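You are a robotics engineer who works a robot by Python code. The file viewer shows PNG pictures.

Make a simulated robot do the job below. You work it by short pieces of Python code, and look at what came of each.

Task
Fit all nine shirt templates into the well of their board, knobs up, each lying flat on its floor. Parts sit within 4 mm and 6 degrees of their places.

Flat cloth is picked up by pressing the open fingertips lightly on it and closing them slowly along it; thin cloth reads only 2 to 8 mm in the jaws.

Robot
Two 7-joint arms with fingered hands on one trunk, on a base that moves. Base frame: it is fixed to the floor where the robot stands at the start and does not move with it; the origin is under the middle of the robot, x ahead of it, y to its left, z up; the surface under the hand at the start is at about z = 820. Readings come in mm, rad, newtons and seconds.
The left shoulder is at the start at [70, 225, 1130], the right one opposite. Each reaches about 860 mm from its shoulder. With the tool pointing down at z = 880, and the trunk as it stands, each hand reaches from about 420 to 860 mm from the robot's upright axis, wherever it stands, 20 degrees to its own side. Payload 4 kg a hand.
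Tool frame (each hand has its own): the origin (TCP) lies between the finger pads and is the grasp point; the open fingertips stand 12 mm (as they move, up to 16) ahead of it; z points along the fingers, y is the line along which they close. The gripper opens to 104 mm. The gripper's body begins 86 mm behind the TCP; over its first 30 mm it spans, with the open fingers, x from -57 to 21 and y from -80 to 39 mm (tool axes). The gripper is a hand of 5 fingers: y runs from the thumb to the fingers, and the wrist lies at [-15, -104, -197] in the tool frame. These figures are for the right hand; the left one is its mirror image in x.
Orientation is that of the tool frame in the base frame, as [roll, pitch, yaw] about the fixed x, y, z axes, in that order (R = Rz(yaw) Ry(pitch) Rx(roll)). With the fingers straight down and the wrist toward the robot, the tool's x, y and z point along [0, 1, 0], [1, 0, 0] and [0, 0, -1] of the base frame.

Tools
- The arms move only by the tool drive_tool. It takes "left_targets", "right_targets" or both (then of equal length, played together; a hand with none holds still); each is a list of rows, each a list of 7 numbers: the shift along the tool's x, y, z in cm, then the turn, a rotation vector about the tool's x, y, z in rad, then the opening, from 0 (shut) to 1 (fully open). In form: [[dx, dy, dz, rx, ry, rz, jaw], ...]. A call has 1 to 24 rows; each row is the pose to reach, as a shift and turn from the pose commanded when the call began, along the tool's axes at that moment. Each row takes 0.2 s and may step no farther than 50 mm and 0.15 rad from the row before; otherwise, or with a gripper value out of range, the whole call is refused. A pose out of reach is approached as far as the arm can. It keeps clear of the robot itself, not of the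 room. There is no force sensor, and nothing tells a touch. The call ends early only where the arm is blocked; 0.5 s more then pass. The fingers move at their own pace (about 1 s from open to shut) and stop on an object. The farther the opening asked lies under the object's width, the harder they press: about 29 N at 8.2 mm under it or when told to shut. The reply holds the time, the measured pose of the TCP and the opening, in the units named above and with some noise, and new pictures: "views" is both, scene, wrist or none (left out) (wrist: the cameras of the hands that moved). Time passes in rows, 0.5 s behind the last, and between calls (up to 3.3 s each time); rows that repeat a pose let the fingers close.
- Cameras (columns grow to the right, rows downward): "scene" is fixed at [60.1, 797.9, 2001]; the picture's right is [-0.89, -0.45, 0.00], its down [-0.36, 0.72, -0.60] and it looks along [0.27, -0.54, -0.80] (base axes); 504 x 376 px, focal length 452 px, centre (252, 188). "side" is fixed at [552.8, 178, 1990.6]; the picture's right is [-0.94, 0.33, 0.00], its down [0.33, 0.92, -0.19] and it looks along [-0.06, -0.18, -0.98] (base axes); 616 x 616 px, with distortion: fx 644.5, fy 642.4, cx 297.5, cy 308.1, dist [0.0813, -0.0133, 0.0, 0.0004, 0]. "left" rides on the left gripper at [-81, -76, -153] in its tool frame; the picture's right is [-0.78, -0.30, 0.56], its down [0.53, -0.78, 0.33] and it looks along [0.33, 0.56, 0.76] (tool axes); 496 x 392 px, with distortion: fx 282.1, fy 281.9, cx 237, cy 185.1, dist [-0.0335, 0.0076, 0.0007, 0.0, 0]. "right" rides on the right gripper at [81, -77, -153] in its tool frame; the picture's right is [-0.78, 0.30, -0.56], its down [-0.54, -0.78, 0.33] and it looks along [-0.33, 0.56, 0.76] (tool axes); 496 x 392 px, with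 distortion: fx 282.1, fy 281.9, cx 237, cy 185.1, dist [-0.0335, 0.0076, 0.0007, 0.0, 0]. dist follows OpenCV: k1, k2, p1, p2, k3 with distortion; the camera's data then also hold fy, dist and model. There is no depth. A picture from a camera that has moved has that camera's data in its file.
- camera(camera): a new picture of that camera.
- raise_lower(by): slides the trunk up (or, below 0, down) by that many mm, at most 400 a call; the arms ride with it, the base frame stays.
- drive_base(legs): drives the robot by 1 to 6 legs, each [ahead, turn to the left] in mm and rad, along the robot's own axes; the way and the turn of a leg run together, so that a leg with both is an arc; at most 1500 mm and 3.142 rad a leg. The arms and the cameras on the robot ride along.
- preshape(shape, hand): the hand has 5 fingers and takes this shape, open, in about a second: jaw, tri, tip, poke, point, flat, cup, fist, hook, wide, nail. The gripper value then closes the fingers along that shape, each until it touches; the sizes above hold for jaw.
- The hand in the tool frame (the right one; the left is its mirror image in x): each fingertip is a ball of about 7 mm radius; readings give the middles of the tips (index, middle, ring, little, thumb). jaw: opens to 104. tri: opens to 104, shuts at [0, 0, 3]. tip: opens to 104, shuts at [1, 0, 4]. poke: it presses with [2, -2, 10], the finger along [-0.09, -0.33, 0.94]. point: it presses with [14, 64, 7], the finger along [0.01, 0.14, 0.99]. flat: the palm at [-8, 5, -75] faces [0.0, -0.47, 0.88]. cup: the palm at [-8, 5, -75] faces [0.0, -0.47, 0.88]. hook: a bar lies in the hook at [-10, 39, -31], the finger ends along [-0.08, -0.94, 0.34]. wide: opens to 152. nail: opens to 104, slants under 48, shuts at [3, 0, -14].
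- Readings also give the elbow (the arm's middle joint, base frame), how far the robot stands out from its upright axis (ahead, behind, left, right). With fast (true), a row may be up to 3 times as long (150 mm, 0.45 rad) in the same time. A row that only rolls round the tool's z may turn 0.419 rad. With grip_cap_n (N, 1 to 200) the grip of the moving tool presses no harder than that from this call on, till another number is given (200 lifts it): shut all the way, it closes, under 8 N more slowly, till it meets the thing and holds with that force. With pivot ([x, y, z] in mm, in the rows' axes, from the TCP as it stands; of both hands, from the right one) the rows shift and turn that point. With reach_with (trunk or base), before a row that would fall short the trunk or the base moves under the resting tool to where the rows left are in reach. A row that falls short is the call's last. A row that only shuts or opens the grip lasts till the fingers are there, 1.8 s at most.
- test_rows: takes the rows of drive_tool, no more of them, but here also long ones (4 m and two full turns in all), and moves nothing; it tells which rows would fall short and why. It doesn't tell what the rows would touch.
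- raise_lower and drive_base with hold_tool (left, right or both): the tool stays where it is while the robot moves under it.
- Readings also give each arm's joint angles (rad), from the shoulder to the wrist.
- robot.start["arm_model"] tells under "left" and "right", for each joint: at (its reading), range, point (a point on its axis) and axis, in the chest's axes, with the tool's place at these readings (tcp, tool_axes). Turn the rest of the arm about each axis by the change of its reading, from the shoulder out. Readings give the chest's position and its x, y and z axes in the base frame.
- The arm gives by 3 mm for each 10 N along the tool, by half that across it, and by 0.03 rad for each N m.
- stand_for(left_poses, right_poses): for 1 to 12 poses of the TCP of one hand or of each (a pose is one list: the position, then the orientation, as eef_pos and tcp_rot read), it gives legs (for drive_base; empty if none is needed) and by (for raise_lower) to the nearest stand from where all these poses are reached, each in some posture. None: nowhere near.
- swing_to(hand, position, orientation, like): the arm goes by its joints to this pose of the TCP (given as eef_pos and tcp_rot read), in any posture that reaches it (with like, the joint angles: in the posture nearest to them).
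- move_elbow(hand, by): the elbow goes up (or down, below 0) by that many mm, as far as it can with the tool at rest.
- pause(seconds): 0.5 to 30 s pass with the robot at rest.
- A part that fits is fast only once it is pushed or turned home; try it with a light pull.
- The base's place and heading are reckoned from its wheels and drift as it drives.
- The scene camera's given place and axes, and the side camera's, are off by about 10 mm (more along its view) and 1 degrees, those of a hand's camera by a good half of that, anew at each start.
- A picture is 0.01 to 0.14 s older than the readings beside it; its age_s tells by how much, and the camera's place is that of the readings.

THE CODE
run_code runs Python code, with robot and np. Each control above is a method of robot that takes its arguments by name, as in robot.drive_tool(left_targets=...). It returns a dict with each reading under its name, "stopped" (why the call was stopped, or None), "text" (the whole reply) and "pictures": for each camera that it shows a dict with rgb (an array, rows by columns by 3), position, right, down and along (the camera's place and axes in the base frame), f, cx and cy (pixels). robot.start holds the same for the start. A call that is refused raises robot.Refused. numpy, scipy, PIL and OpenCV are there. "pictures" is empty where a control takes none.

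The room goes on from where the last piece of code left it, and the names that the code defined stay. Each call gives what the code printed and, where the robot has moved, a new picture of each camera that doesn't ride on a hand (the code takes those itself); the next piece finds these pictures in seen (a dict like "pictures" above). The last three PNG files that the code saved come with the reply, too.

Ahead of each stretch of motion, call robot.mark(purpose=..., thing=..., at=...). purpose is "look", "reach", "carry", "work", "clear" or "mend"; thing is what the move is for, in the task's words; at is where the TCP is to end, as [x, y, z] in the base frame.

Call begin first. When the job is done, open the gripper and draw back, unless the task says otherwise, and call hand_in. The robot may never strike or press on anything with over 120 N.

Request:
begin()

```text
The code runs in /workdir/runs/start0.
time_s: 0.0
left_eef_pos: [463.6, 236.5, 1115.1]
left_tcp_rot: [3.139, 0.0, 1.571]
left_gripper_width: 103.7
left_shape: jaw
left_fingertips: [[-6.2, 58.4, 2.5], [10.7, 58.4, 4.0], [27.8, 59.7, -0.2], [43.2, 56.9, -19.4], [0.1, -59.5, 2.1]]
left_joint angles: [1.377, 0.873, -0.635, 2.14, 1.237, -2.011, 0.944]
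left_elbow: [291.9, 469.5, 1103.3]
right_eef_pos: [569.1, -187.1, 1109.6]
right_tcp_rot: [3.141, 0.001, 1.571]
right_gripper_width: 103.8
right_shape: jaw
right_fingertips: [[5.6, 58.1, 3.6], [-10.7, 58.8, 3.9], [-27.6, 59.1, 0.1], [-42.0, 56.5, -18.6], [-0.2, -58.5, 2.3]]
right_joint angles: [1.52, 0.684, -0.922, 1.785, -2.059, 1.815, -2.278]
right_elbow: [336.7, -422.7, 1129.3]
trunk travel left (down, up): [-625.0, 315.0]
robot x, y, heading: [2.2, 0.7, 0.005]
stands out: [645.0, 270.0, 550.0, 501.0]
chest position: [-0.2, 0.4, 1129.9]
chest axes: [[1.0, 0.0, -0.0002], [0.0, 1.0, 0.0], [0.0002, 0.0, 1.0]]
at 0 s; pictures: scene, side
```

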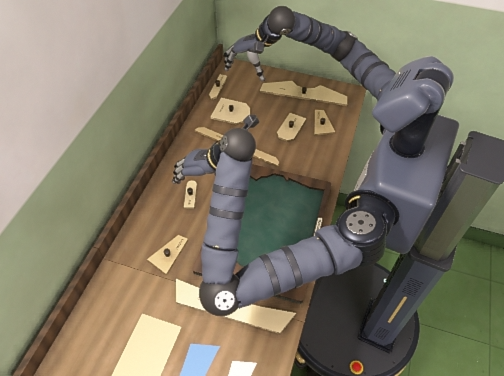

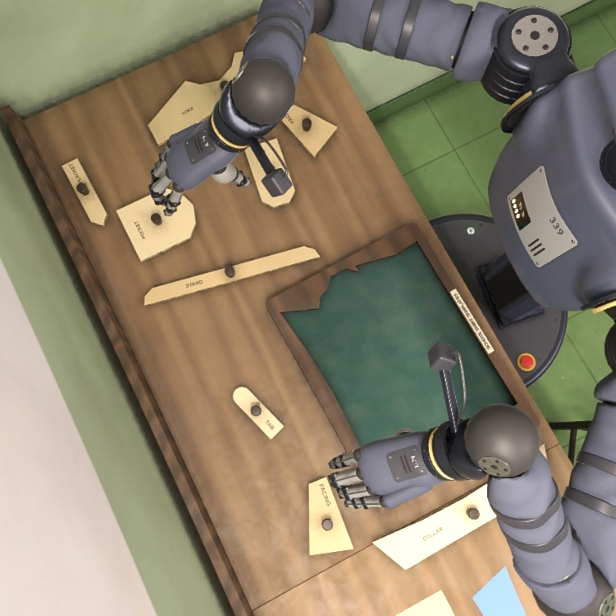

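```python
import cv2, json
from PIL import Image
print(robot.start.keys())
for k,v in robot.start.items():
    if k not in('pictures','text'): print(k,v)
for k,p in robot.start['pictures'].items():
    print(k,{a:b for a,b in p.items() if a!='rgb'})
def save(name,rgb,s=2):
    im=cv2.resize(rgb,None,fx=s,fy=s,interpolation=cv2.INTER_CUBIC)
    Image.fromarray(im).save(name)
P0=robot.start['pictures']
L0=robot.camera(camera='left'); R0=robot.camera(camera='right')
print(L0['text'])
print({a:b for a,b in L0['pictures']['left'].items() if a!='rgb'})
save('side0.png',P0['side']['rgb'],2)
save('l0.png',L0['pictures']['left']['rgb'],2)
save('r0.png',R0['pictures']['right']['rgb'],2)
```

```text
dict_keys(['stopped', 'text', 'time_s', 'left_eef_pos', 'left_tcp_rot', 'left_gripper_width', 'left_shape', 'left_fingertips', 'left_joint angles', 'left_elbow', 'right_eef_pos', 'right_tcp_rot', 'right_gripper_width', 'right_shape', 'right_fingertips', 'right_joint angles', 'right_elbow', 'trunk travel left (down, up)', 'robot x, y, heading', 'stands out', 'chest position', 'chest axes', 'pictures', 'arm_model'])
stopped None
time_s 0.0
left_eef_pos [463.6, 236.5, 1115.1]
left_tcp_rot [3.139, 0.0, 1.571]
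left_gripper_width 103.7
left_shape jaw
left_fingertips [[-6.2, 58.4, 2.5], [10.7, 58.4, 4.0], [27.8, 59.7, -0.2], [43.2, 56.9, -19.4], [0.1, -59.5, 2.1]]
left_joint angles [1.377, 0.873, -0.635, 2.14, 1.237, -2.011, 0.944]
left_elbow [291.9, 469.5, 1103.3]
right_eef_pos [569.1, -187.1, 1109.6]
right_tcp_rot [3.141, 0.001, 1.571]
right_gripper_width 103.8
right_shape jaw
right_fingertips [[5.6, 58.1, 3.6], [-10.7, 58.8, 3.9], [-27.6, 59.1, 0.1], [-42.0, 56.5, -18.6], [-0.2, -58.5, 2.3]]
right_joint angles [1.52, 0.684, -0.922, 1.785, -2.059, 1.815, -2.278]
right_elbow [336.7, -422.7, 1129.3]
trunk travel left (down, up) [-625.0, 315.0]
robot x, y, heading [2.2, 0.7, 0.005]
stands out [645.0, 270.0, 550.0, 501.0]
chest position [-0.2, 0.4, 1129.9]
chest axes [[1.0, 0.0, -0.0002], [0.0, 1.0, 0.0], [0.0002, 0.0, 1.0]]
arm_model {'left': {'at': [1.37654, 0.87301, -0.63495, 2.13925, 1.23726, -2.0101, 0.94492], 'range': [[-1.15192, 2.96706], [-0.40143, 2.56563], [-2.56563, 2.56563], [0.03491, 2.51327], [-2.86234, 2.86234], [-2.00713, 2.00713], [-3.00197, 3.00197]], 'point': [[69.8, 155.0, 0.1], [69.8, 225.0, 0.1], [132.2, 300.8, -12.2], [289.9, 470.2, -26.7], [323.6, 406.3, 44.1], [358.8, 251.6, 182.9], [392.0, 251.6, 139.0]], 'axis': [[0.0, -1.0, 0.0], [0.1928, 0.0, 0.9812], [-0.6304, -0.7663, 0.1239], [0.491, -0.5172, -0.701], [-0.1674, 0.7337, -0.6585], [-0.6471, -0.5857, -0.488], [-0.602, -0.0002, 0.7985]], 'slides': [False, False, False, False, False, False, False], 'tcp': [463.3, 236.6, -14.3], 'tool_axes': [[0.0, 1.0, 0.0002], [1.0, 0.0, 0.0002], [0.0002, 0.0002, -1.0]]}, 'right': {'at': [1.51948, 0.68487, -0.92188, 1.78547, -2.05966, 1.81549, -2.27783], 'range': [[-1.15192, 2.96706], [-0.40143, 2.56563], [-2.56563, 2.56563], [0.03491, 2.51327], [-2.86234, 2.86234], [-2.00713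, 2.00713], [-3.00197, 3.00197]], 'point': [[69.8, -155.0, 0.1], [69.8, -225.0, 0.1], [146.4, -287.7, -3.8], [335.7, -421.5, -1.4], [388.5, -358.0, 57.1], [463.8, -202.5, 177.9], [496.9, -202.5, 134.0]], 'axis': [[0.0, -1.0, 0.0], [-0.051, 0.0, -0.9987], [0.7735, -0.6326, -0.0396], [-0.3411, -0.4681, 0.8152], [0.3572, 0.7376, 0.573], [-0.6075, 0.6494, -0.4574], [0.6018, 0.0005, -0.7987]], 'slides': [False, False, False, False, False, False, False], 'tcp': [568.2, -187.4, -19.4], 'tool_axes': [[-0.0005, 1.0, 0.0002], [1.0, 0.0005, 0.0], [0.0, 0.0002, -1.0]]}}
scene {'position': array([  60.1,  797.9, 2001. ]), 'right': array([-0.8943, -0.4474,  0.    ]), 'down': array([-0.3579,  0.7155, -0.6   ]), 'along': array([ 0.2684, -0.5366, -0.8   ]), 'f': 451.6, 'cx': 252.0, 'cy': 188.0, 'age_s': 0.064}
right {'position': array([ 491.7, -106.7, 1262.3]), 'right': array([ 0.2967, -0.7764,  0.556 ]), 'down': array([-0.7772, -0.5346, -0.3317]), 'along': array([ 0.5548, -0.3337, -0.7621]), 'f': 282.1, 'cx': 237.0, 'cy': 185.1, 'fy': 281.9, 'dist': array([-0.0335,  0.0076,  0.0007,  0.    ,  0.    ]), 'model': 'radial', 'age_s': 0.042}
left {'position': array([ 387.1,  154.8, 1267.9]), 'right': array([-0.296 , -0.7756, -0.5575]), 'down': array([-0.7762,  0.5354, -0.3329]), 'along': array([ 0.5567,  0.3342, -0.7606]), 'f': 282.1, 'cx': 237.0, 'cy': 185.1, 'fy': 281.9, 'dist': array([-0.0335,  0.0076,  0.0007,  0.    ,  0.    ]), 'model': 'radial', 'age_s': 0.053}
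side {'position': array([ 552.8,  178. , 1990.6]), 'right': array([-0.9426,  0.334 ,  0.    ]), 'down': array([ 0.3277,  0.9248, -0.1934]), 'along': array([-0.0646, -0.1823, -0.9811]), 'f': 644.5, 'cx': 297.5, 'cy': 308.1, 'fy': 642.4, 'dist': array([ 0.0813, -0.0133,  0.    ,  0.0004,  0.    ]), 'model': 'radial', 'age_s': 0.088}
taken
{'position': array([ 387.1,  154.8, 1267.9]), 'right': array([-0.296 , -0.7756, -0.5575]), 'down': array([-0.7762,  0.5354, -0.3329]), 'along': array([ 0.5567,  0.3342, -0.7606]), 'f': 282.1, 'cx': 237.0, 'cy': 185.1, 'fy': 281.9, 'dist': array([-0.0335,  0.0076,  0.0007,  0.    ,  0.    ]), 'model': 'radial', 'age_s': 0.053}
at 0 s; pictures: side0.png, l0.png, r0.png
```

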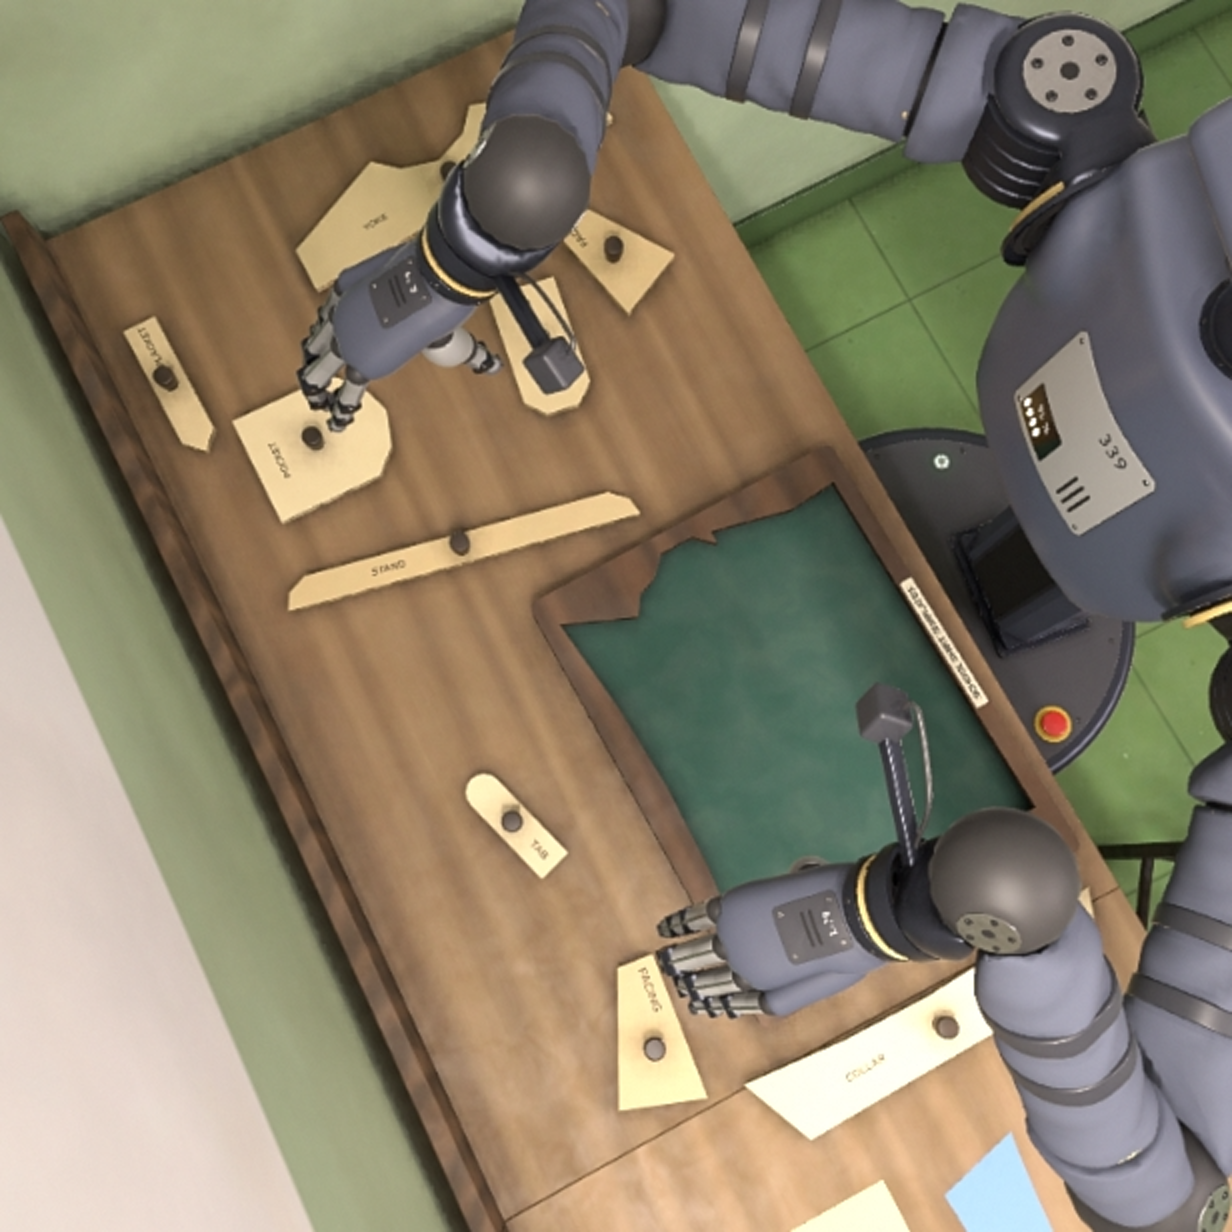

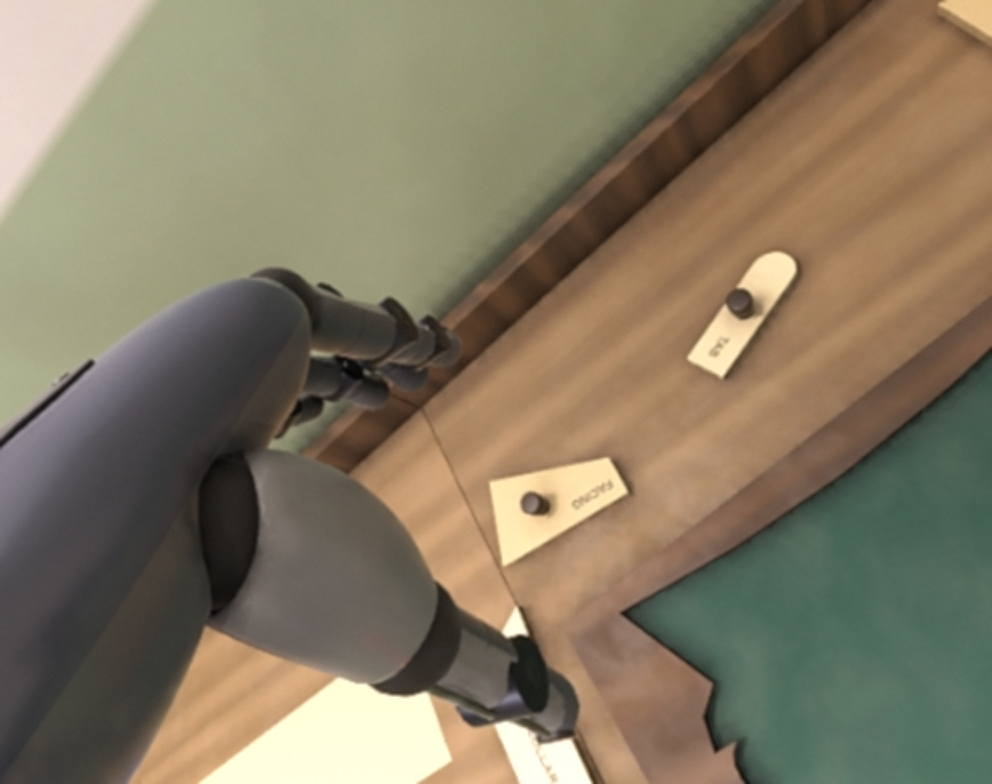

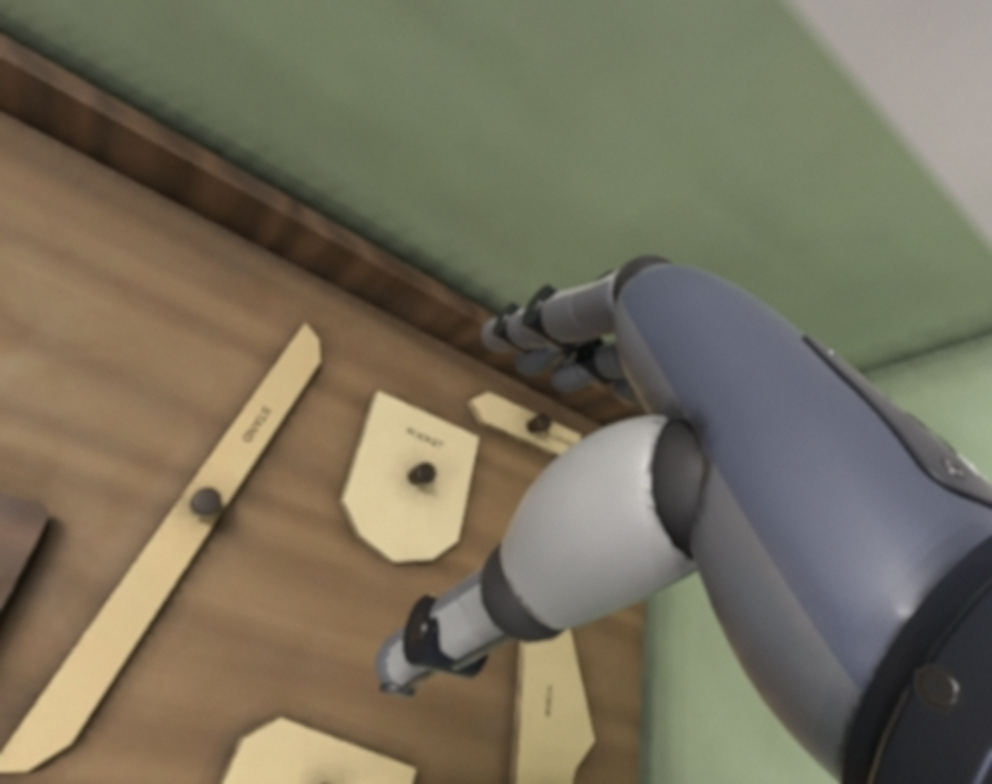

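```python
def grab(cam,n=8):
    ps=[robot.camera(camera=cam)['pictures'][cam] for _ in range(n)]
    p=dict(ps[-1]); p['rgb']=np.mean([q['rgb'].astype(np.float32) for q in ps],0)
    for k in ('position','right','down','along'): p[k]=np.mean([np.array(q[k],float) for q in ps],0)
    return p
def camR(p):
    R=np.array([p['right'],p['down'],p['along']],float)
    u,s,vt=np.linalg.svd(R); return u@vt
def proj(p,X):
    X=np.asarray(X,float); c=(X-np.array(p['position']))@camR(p).T
    x=c[...,0]/c[...,2]; y=c[...,1]/c[...,2]
    d=p.get('dist',None)
    if d is not None:
        k1,k2,p1,p2,k3=d; r2=x*x+y*y; f=1+k1*r2+k2*r2*r2+k3*r2**3
        x,y=x*f+2*p1*x*y+p2*(r2+2*x*x), y*f+p1*(r2+2*y*y)+2*p2*x*y
    return np.stack([p['f']*x+p['cx'],p.get('fy',p['f'])*y+p['cy']],-1)
def ray(p,uv):
    uv=np.asarray(uv,float); xd=(uv[...,0]-p['cx'])/p['f']; yd=(uv[...,1]-p['cy'])/p.get('fy',p['f'])
    x,y=xd.copy(),yd.copy(); d=p.get('dist',None)
    if d is not None:
        k1,k2,p1,p2,k3=d
        for _ in range(20):
            r2=x*x+y*y; f=1+k1*r2+k2*r2*r2+k3*r2**3
            x,y=(xd-2*p1*x*y-p2*(r2+2*x*x))/f,(yd-p1*(r2+2*y*y)-2*p2*x*y)/f
    return np.stack([x,y,np.ones_like(x)],-1)@camR(p)
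def back(p,uv,z):
    r=ray(p,uv); o=np.array(p['position'],float); t=(z-o[2])/r[...,2]
    return o+r*t[...,None]
def ortho(p,z,xr=(200,900),yr=(-520,620),res=1.0):
    # picture: up = +x, left = +y
    xs=np.arange(xr[1],xr[0],-res); ys=np.arange(yr[1],yr[0],-res)
    X,Y=np.meshgrid(xs,ys,indexing='ij')
    uv=proj(p,np.stack([X,Y,np.full_like(X,z)],-1)).astype(np.float32)
    return cv2.remap(p['rgb'].astype(np.float32),uv[...,0],uv[...,1],cv2.INTER_CUBIC).clip(0,255).astype(np.uint8)
def grid(im,xr,yr,res,step=50):
    im=im.copy()
    for x in range(int(np.ceil(xr[0]/step))*step,int(xr[1])+1,step):
        r=int(round((xr[1]-x)/res)); cv2.line(im,(0,r),(8,r),(255,0,0),1); cv2.putText(im,str(x),(10,r+4),0,0.4,(255,0,0),1)
    for y in range(int(np.ceil(yr[0]/step))*step,int(yr[1])+1,step):
        c=int(round((yr[1]-y)/res)); cv2.line(im,(c,0),(c,8),(255,0,0),1); cv2.putText(im,str(y),(c-12,20),0,0.4,(255,0,0),1)
    return im
A={c:grab(c) for c in('scene','side','left','right')}
xr=(200,900);yr=(-520,620)
Image.fromarray(grid(ortho(A['side'],825),xr,yr,1)).save('o_side.png')
Image.fromarray(grid(ortho(A['scene'],825),xr,yr,1)).save('o_scene.png')
save('scene0.png',A['scene']['rgb'].clip(0,255).astype(np.uint8),3)
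```

```text
at 0 s; pictures: o_side.png, o_scene.png, scene0.png
```

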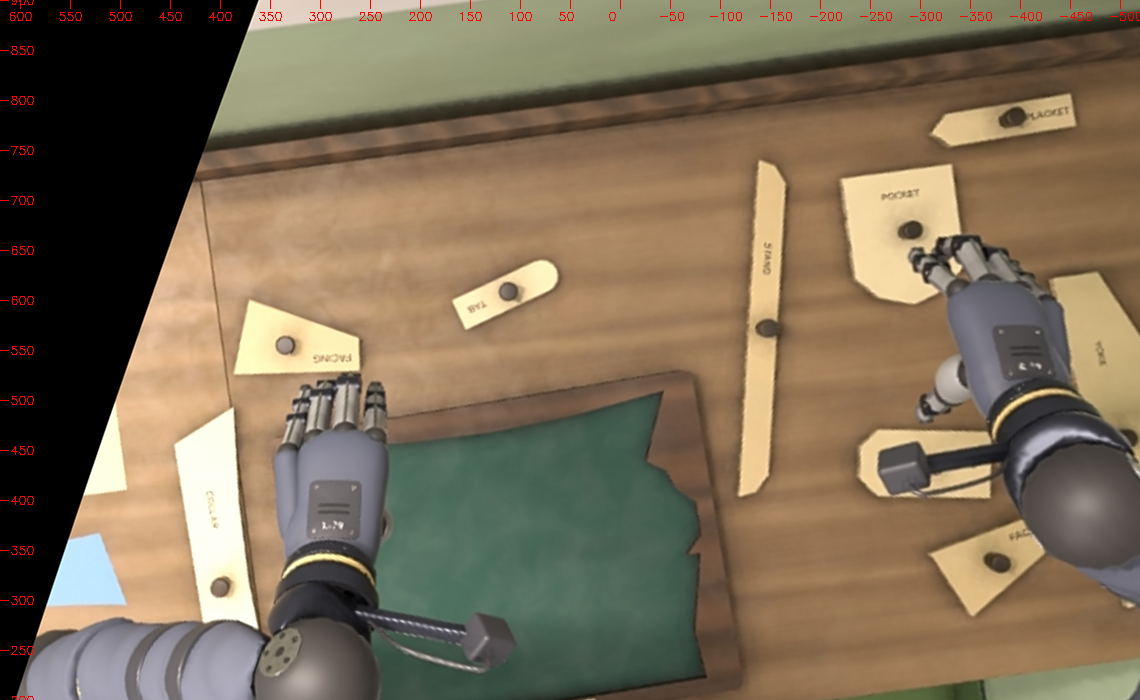

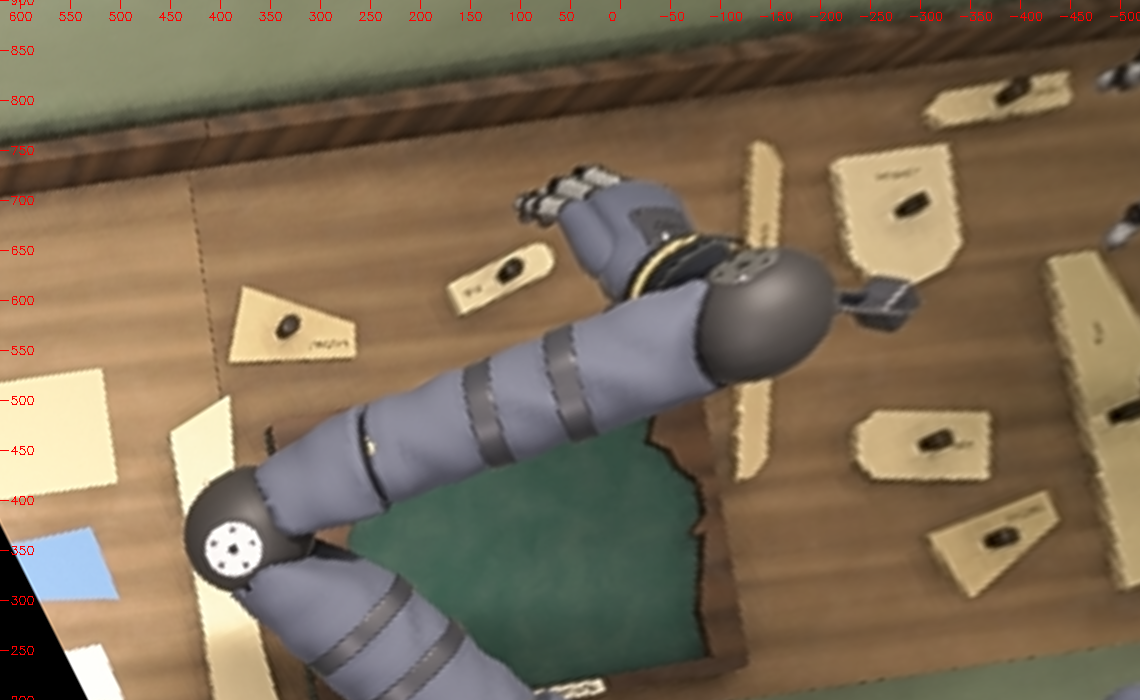

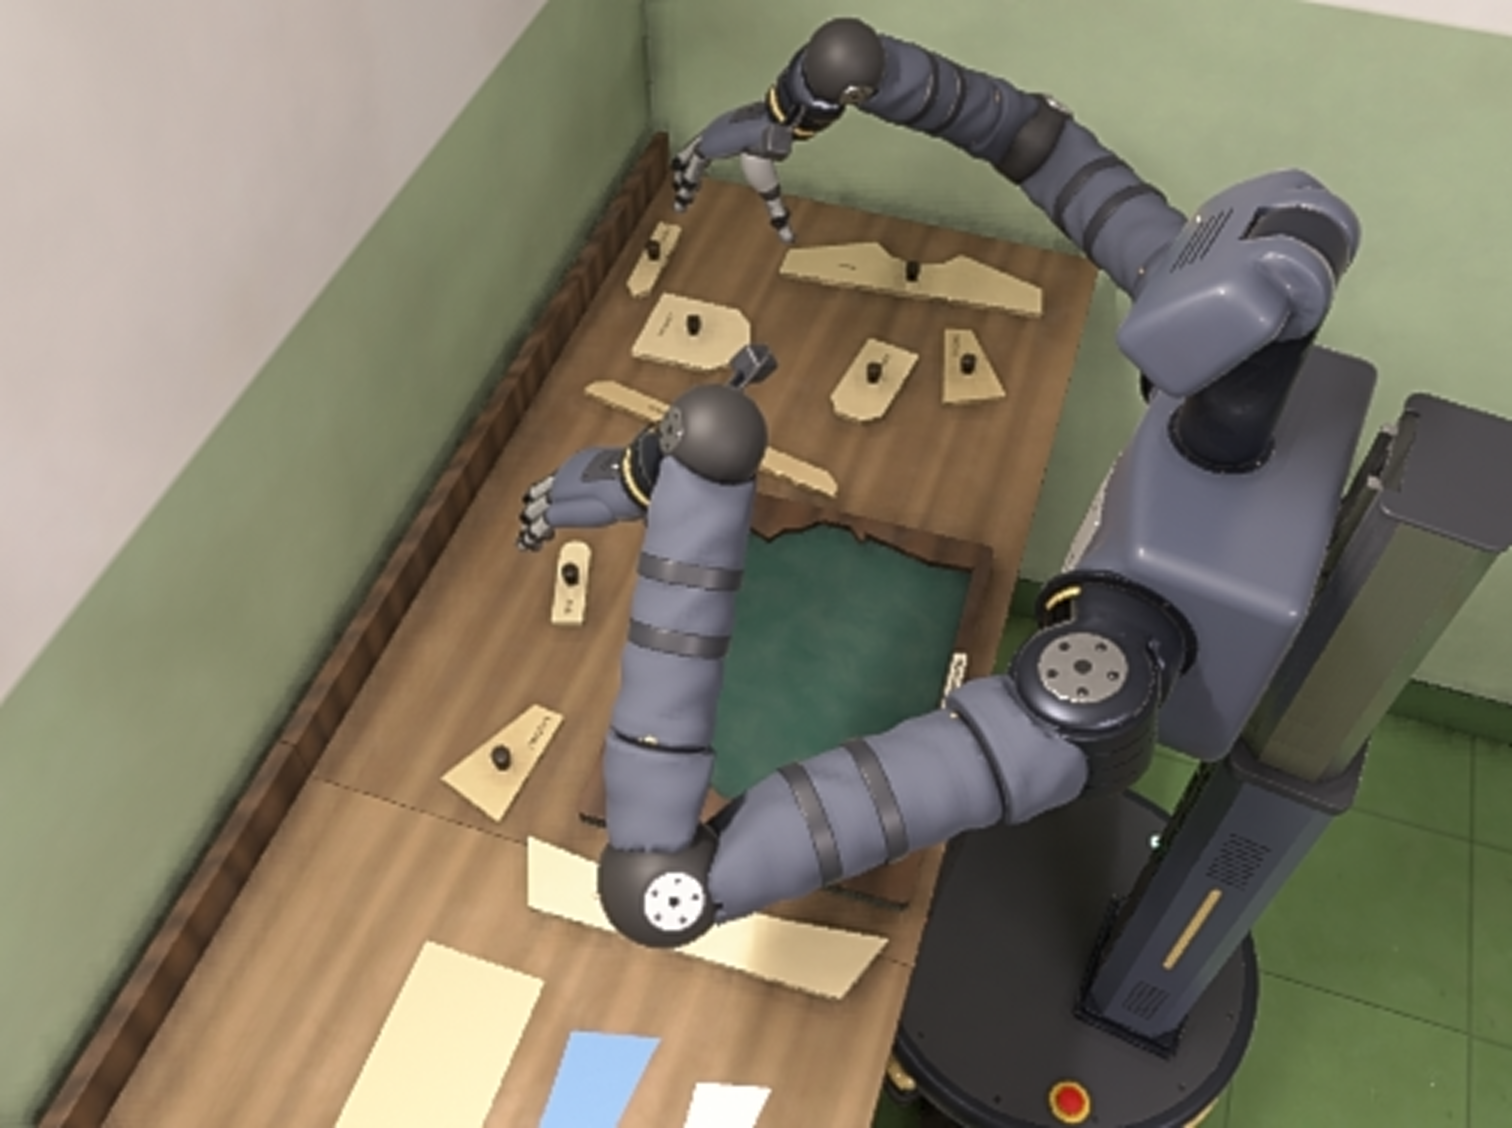

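```python
xr=(80,880);yr=(-660,560)
Image.fromarray(grid(ortho(A['side'],825,xr,yr),xr,yr,1)).save('o_side.png')
Image.fromarray(grid(ortho(A['scene'],825,xr,yr),xr,yr,1)).save('o_scene.png')
a=ortho(A['left'],825,xr,yr); b=ortho(A['right'],825,xr,yr)
a[:,560:]=b[:,560:]
Image.fromarray(grid(a,xr,yr,1)).save('o_hands.png')
```

```text
at 0 s; pictures: o_side.png, o_scene.png, o_hands.png
```

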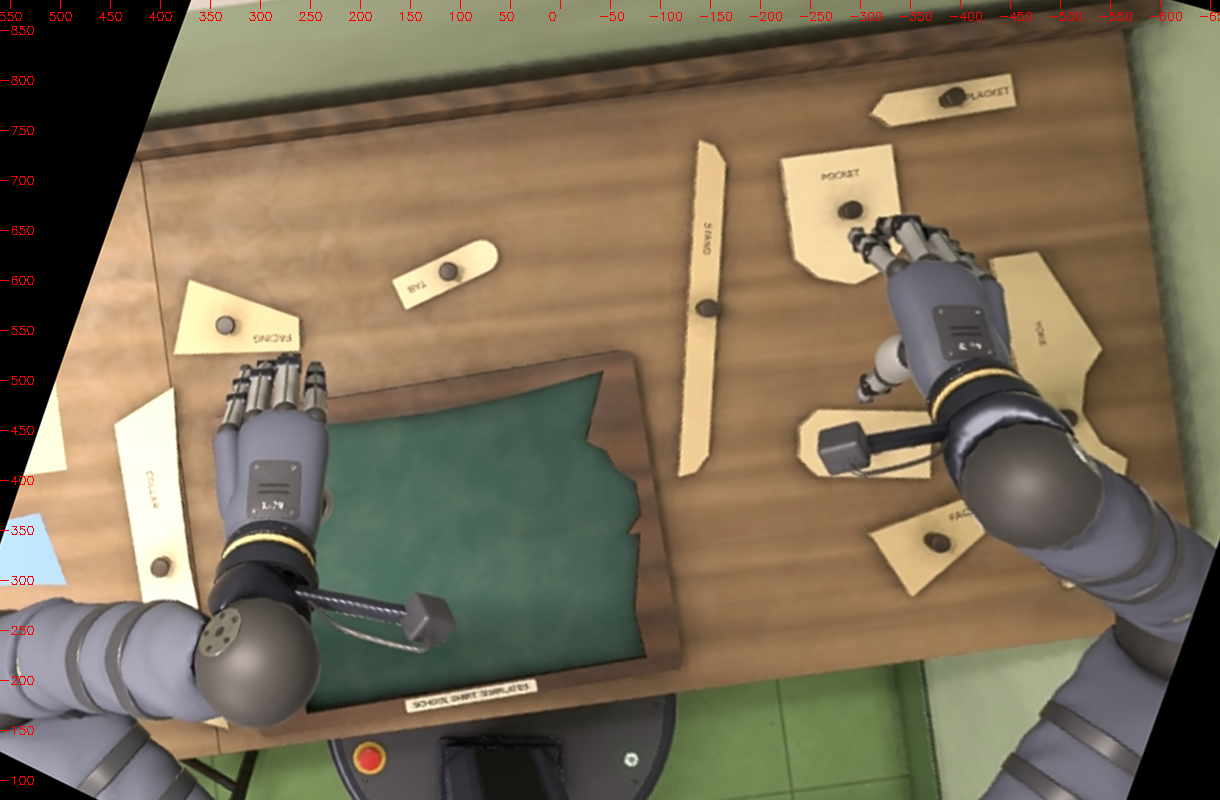

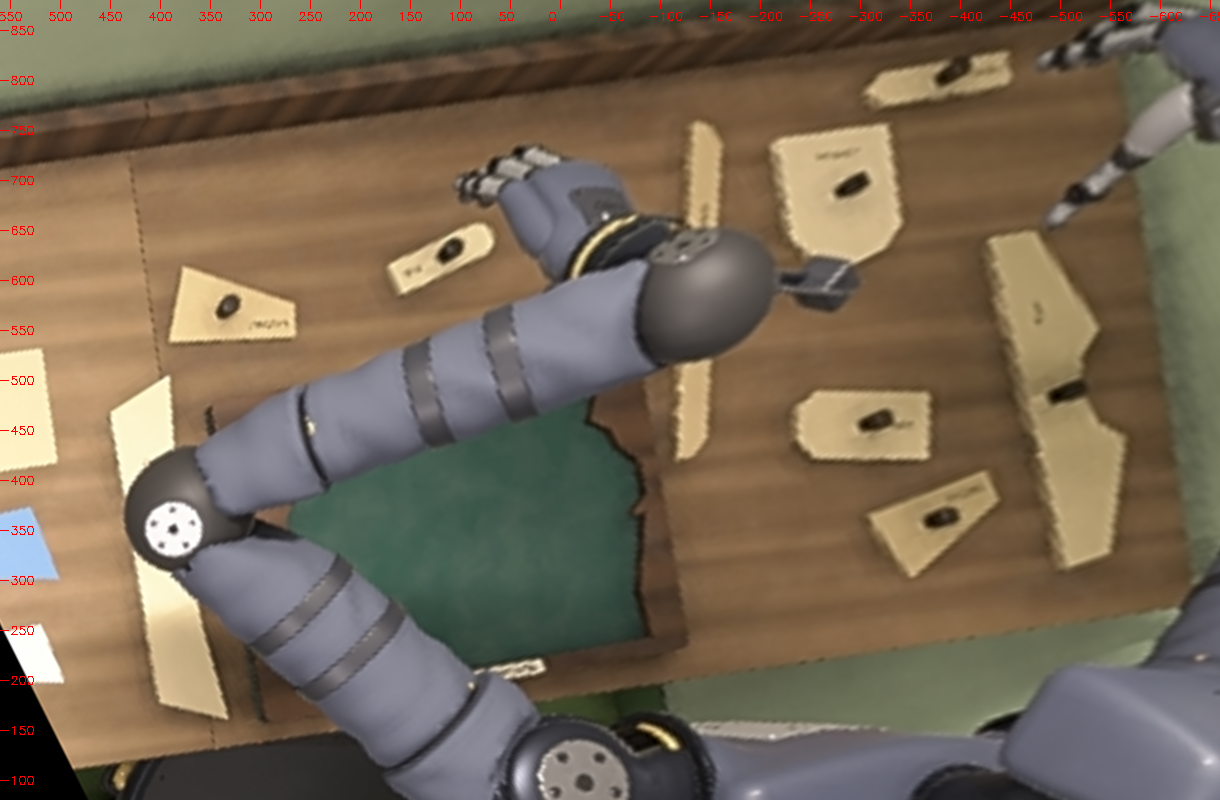

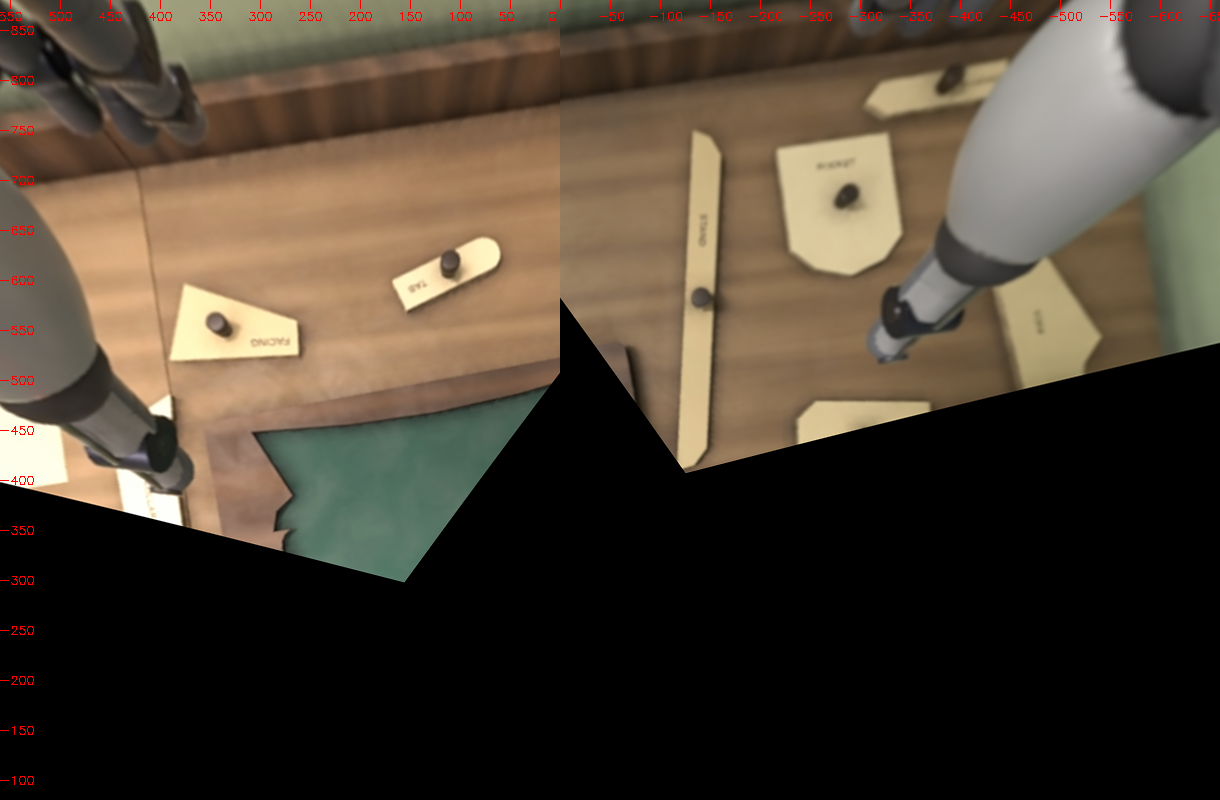

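```python
def ortho2(p,z,c,ang,w,h,res):
    # centre c (x,y); picture up = direction ang from +x
    ev=np.array([np.cos(ang),np.sin(ang)]); eu=np.array([np.sin(ang),-np.cos(ang)])
    us=(np.arange(int(w/res))+0.5)*res-w/2; vs=h/2-(np.arange(int(h/res))+0.5)*res
    U,V=np.meshgrid(us,vs)
    XY=np.array(c)+U[...,None]*eu+V[...,None]*ev
    uv=proj(p,np.concatenate([XY,np.full(U.shape+(1,),z)],-1)).astype(np.float32)
    return cv2.remap(p['rgb'].astype(np.float32),uv[...,0],uv[...,1],cv2.INTER_CUBIC).clip(0,255).astype(np.uint8)
def ticks(im,w,h,res,step=20):
    im=im.copy()
    for u in range(-int(w/2//step)*step,int(w/2)+1,step):
        c=int((u+w/2)/res); cv2.line(im,(c,0),(c,8),(255,0,0),1); cv2.putText(im,str(u),(c-12,20),0,0.4,(255,0,0),1)
    for v in range(-int(h/2//step)*step,int(h/2)+1,step):
        r=int((h/2-v)/res); cv2.line(im,(0,r),(8,r),(255,0,0),1); cv2.putText(im,str(v),(10,r+4),0,0.4,(255,0,0),1)
    return im
ang=np.radians(9.4)
for c,cc in(('side',(338,107)),('scene',(350,110)),('left',(338,107))):
    im=ortho2(A[c],830,cc,ang,480,380,0.4)
    im=(255*(im/255.)**0.7).astype(np.uint8)
    Image.fromarray(ticks(im,480,380,0.4)).save(f'b_{c}.png')
```

```text
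at 0 s; pictures: b_side.png, b_scene.png, b_left.png
```

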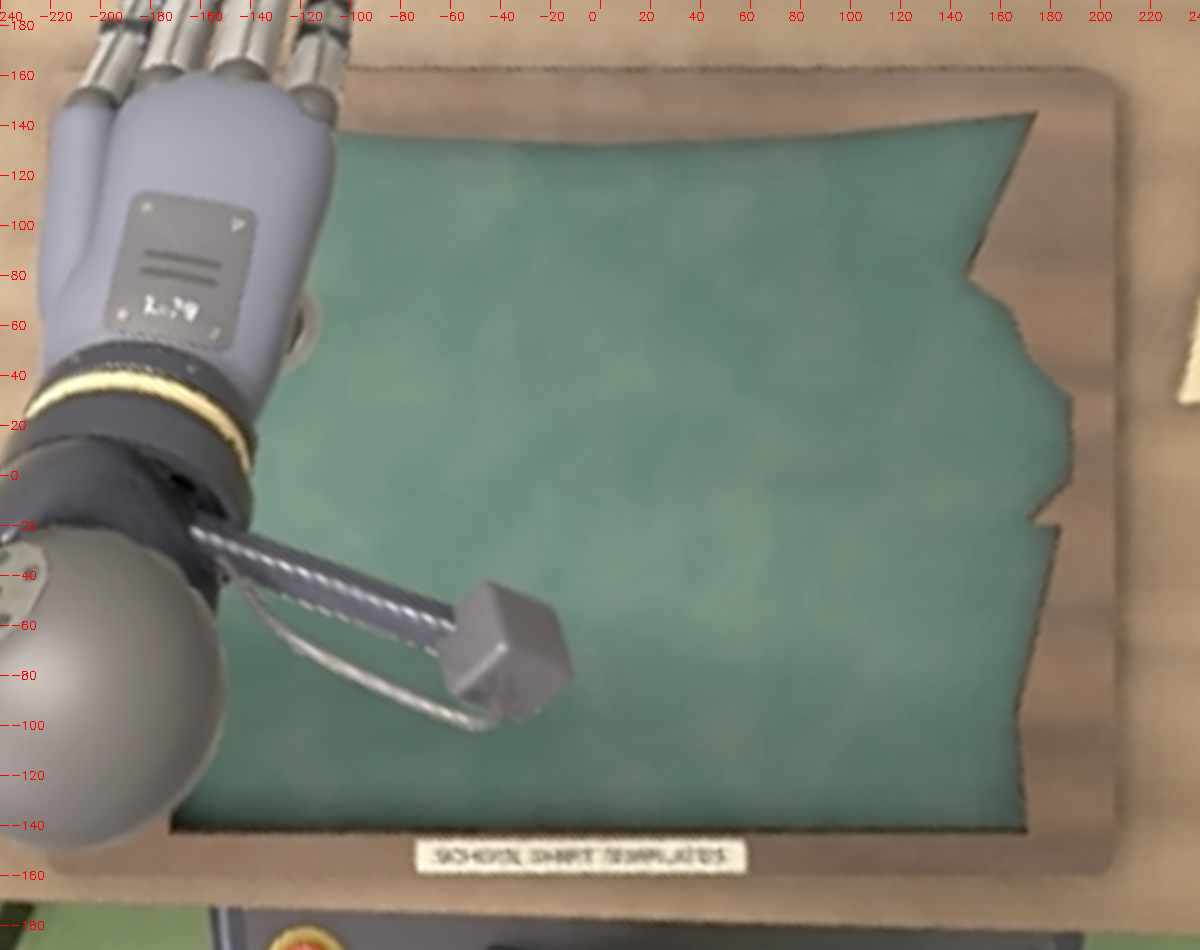

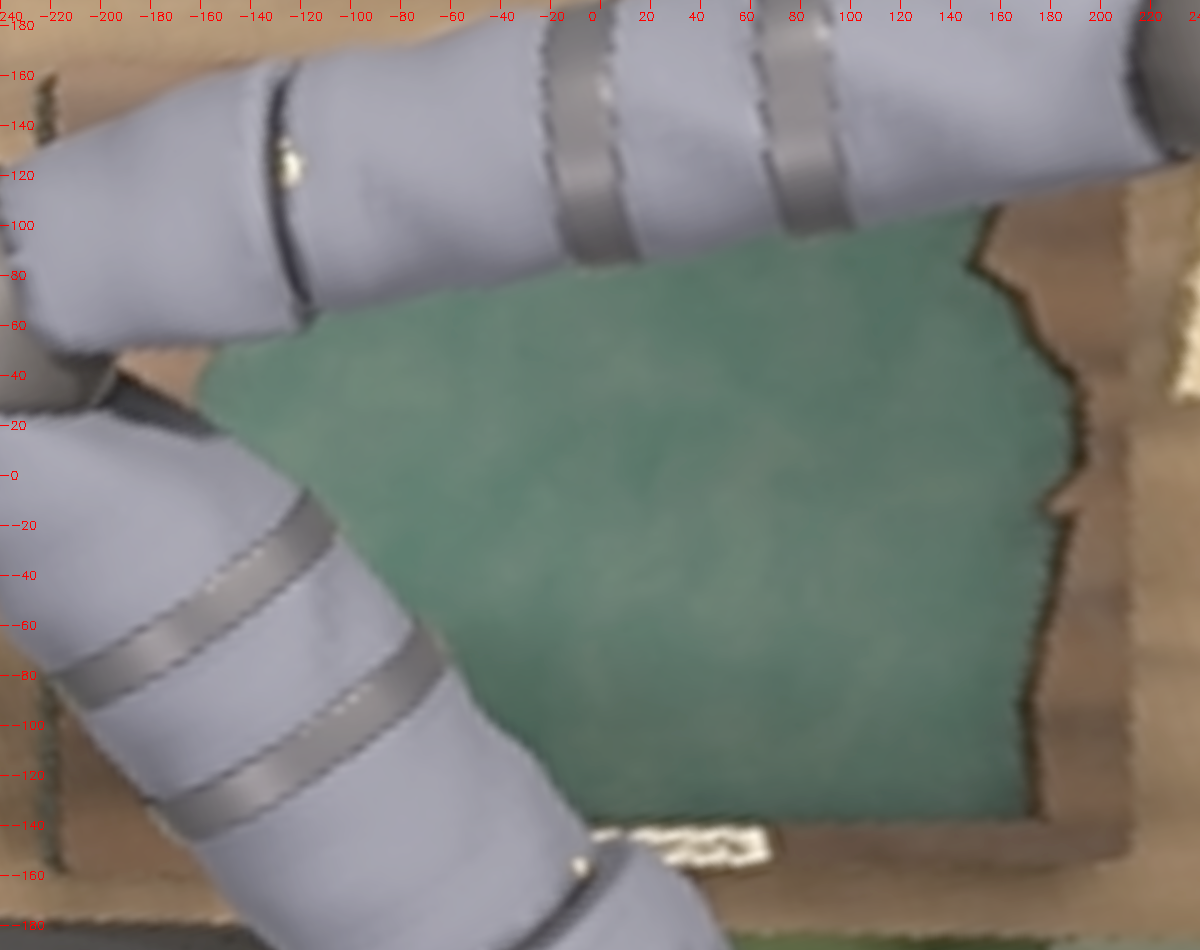

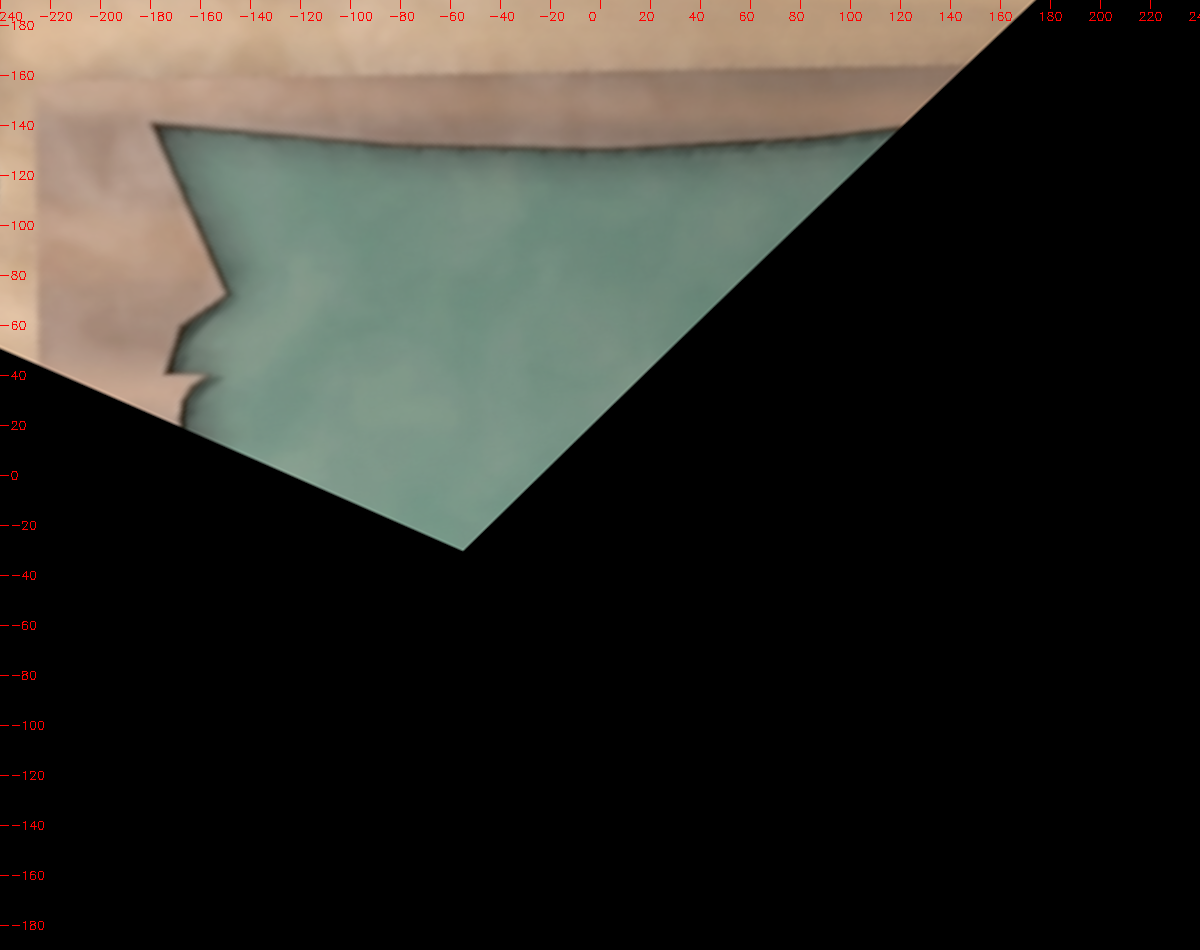

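```python
from scipy.spatial.transform import Rotation as Rot
from scipy.optimize import least_squares
AM=robot.start['arm_model']
def fk(hand,q):
    m=AM[hand]; R=np.eye(3); t=np.zeros(3); pts=[]; axs=[]
    for i in range(7):
        a=np.array(m['axis'][i],float); a/=np.linalg.norm(a); p=np.array(m['point'][i],float)
        pts.append(R@p+t); axs.append(R@a)
        th=q[i]-m['at'][i]; K=np.array([[0,-a[2],a[1]],[a[2],0,-a[0]],[-a[1],a[0],0]])
        Ri=np.eye(3)+np.sin(th)*K+(1-np.cos(th))*K@K
        t=t+R@(p-Ri@p); R=R@Ri
    return R@np.array(m['tcp'])+t, R@np.array(m['tool_axes']).T, np.array(pts), np.array(axs)
def Rdown(psi):
    # fingers down, tool y along heading psi
    y=np.array([np.cos(psi),np.sin(psi),0]); z=np.array([0,0,-1.]); return np.stack([np.cross(y,z),y,z],1)
for h in('left','right'):
    p,R,pts,ax=fk(h,np.zeros(7)); print(h,p.round(1),R.round(2)); print(pts.round(1)); print(ax.round(2))
tiles=[]
for c,cc,a,w in(('side',(555,325),0,180),('left',(555,325),0,180),('side',(605,112),0,180),('left',(605,112),0,180),('side',(785,-385),0,180),('right',(790,-380),0,180),('side',(345,-375),0,180),('scene',(360,-375),0,180)):
    tiles.append(ticks(ortho2(A[c],826,cc,a,w,120,0.3),w,120,0.3))
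Image.fromarray(np.vstack([np.hstack(tiles[i:i+2]) for i in range(0,8,2)])).save('t.png')
```

```text
left [  34.8  210.  -860.2] [[-0.   0.8 -0.6]
 [ 1.   0.   0. ]
 [ 0.  -0.6 -0.8]]
[[ 6.980e+01  1.550e+02  1.000e-01]
 [ 6.980e+01  2.250e+02  1.000e-01]
 [ 6.980e+01  2.250e+02 -9.880e+01]
 [ 8.990e+01  2.250e+02 -3.299e+02]
 [ 6.990e+01  2.251e+02 -4.290e+02]
 [ 7.000e+01  2.250e+02 -6.398e+02]
 [ 7.010e+01  2.251e+02 -6.949e+02]]
[[ 0. -1.  0.]
 [ 1.  0.  0.]
 [-0. -0.  1.]
 [-0. -1. -0.]
 [-0. -0.  1.]
 [ 0. -1. -0.]
 [-0. -0.  1.]]
right [  34.6 -210.  -860.4] [[-0.   0.8 -0.6]
 [ 1.  -0.  -0. ]
 [-0.  -0.6 -0.8]]
[[ 6.980e+01 -1.550e+02  1.000e-01]
 [ 6.980e+01 -2.250e+02  1.000e-01]
 [ 6.980e+01 -2.250e+02 -9.900e+01]
 [ 8.980e+01 -2.251e+02 -3.299e+02]
 [ 6.990e+01 -2.250e+02 -4.291e+02]
 [ 6.990e+01 -2.250e+02 -6.400e+02]
 [ 7.000e+01 -2.250e+02 -6.949e+02]]
[[ 0. -1.  0.]
 [-1.  0. -0.]
 [ 0. -0. -1.]
 [-0. -1.  0.]
 [ 0. -0. -1.]
 [ 0. -1.  0.]
 [ 0. -0. -1.]]
at 0 s; pictures: t.png
```

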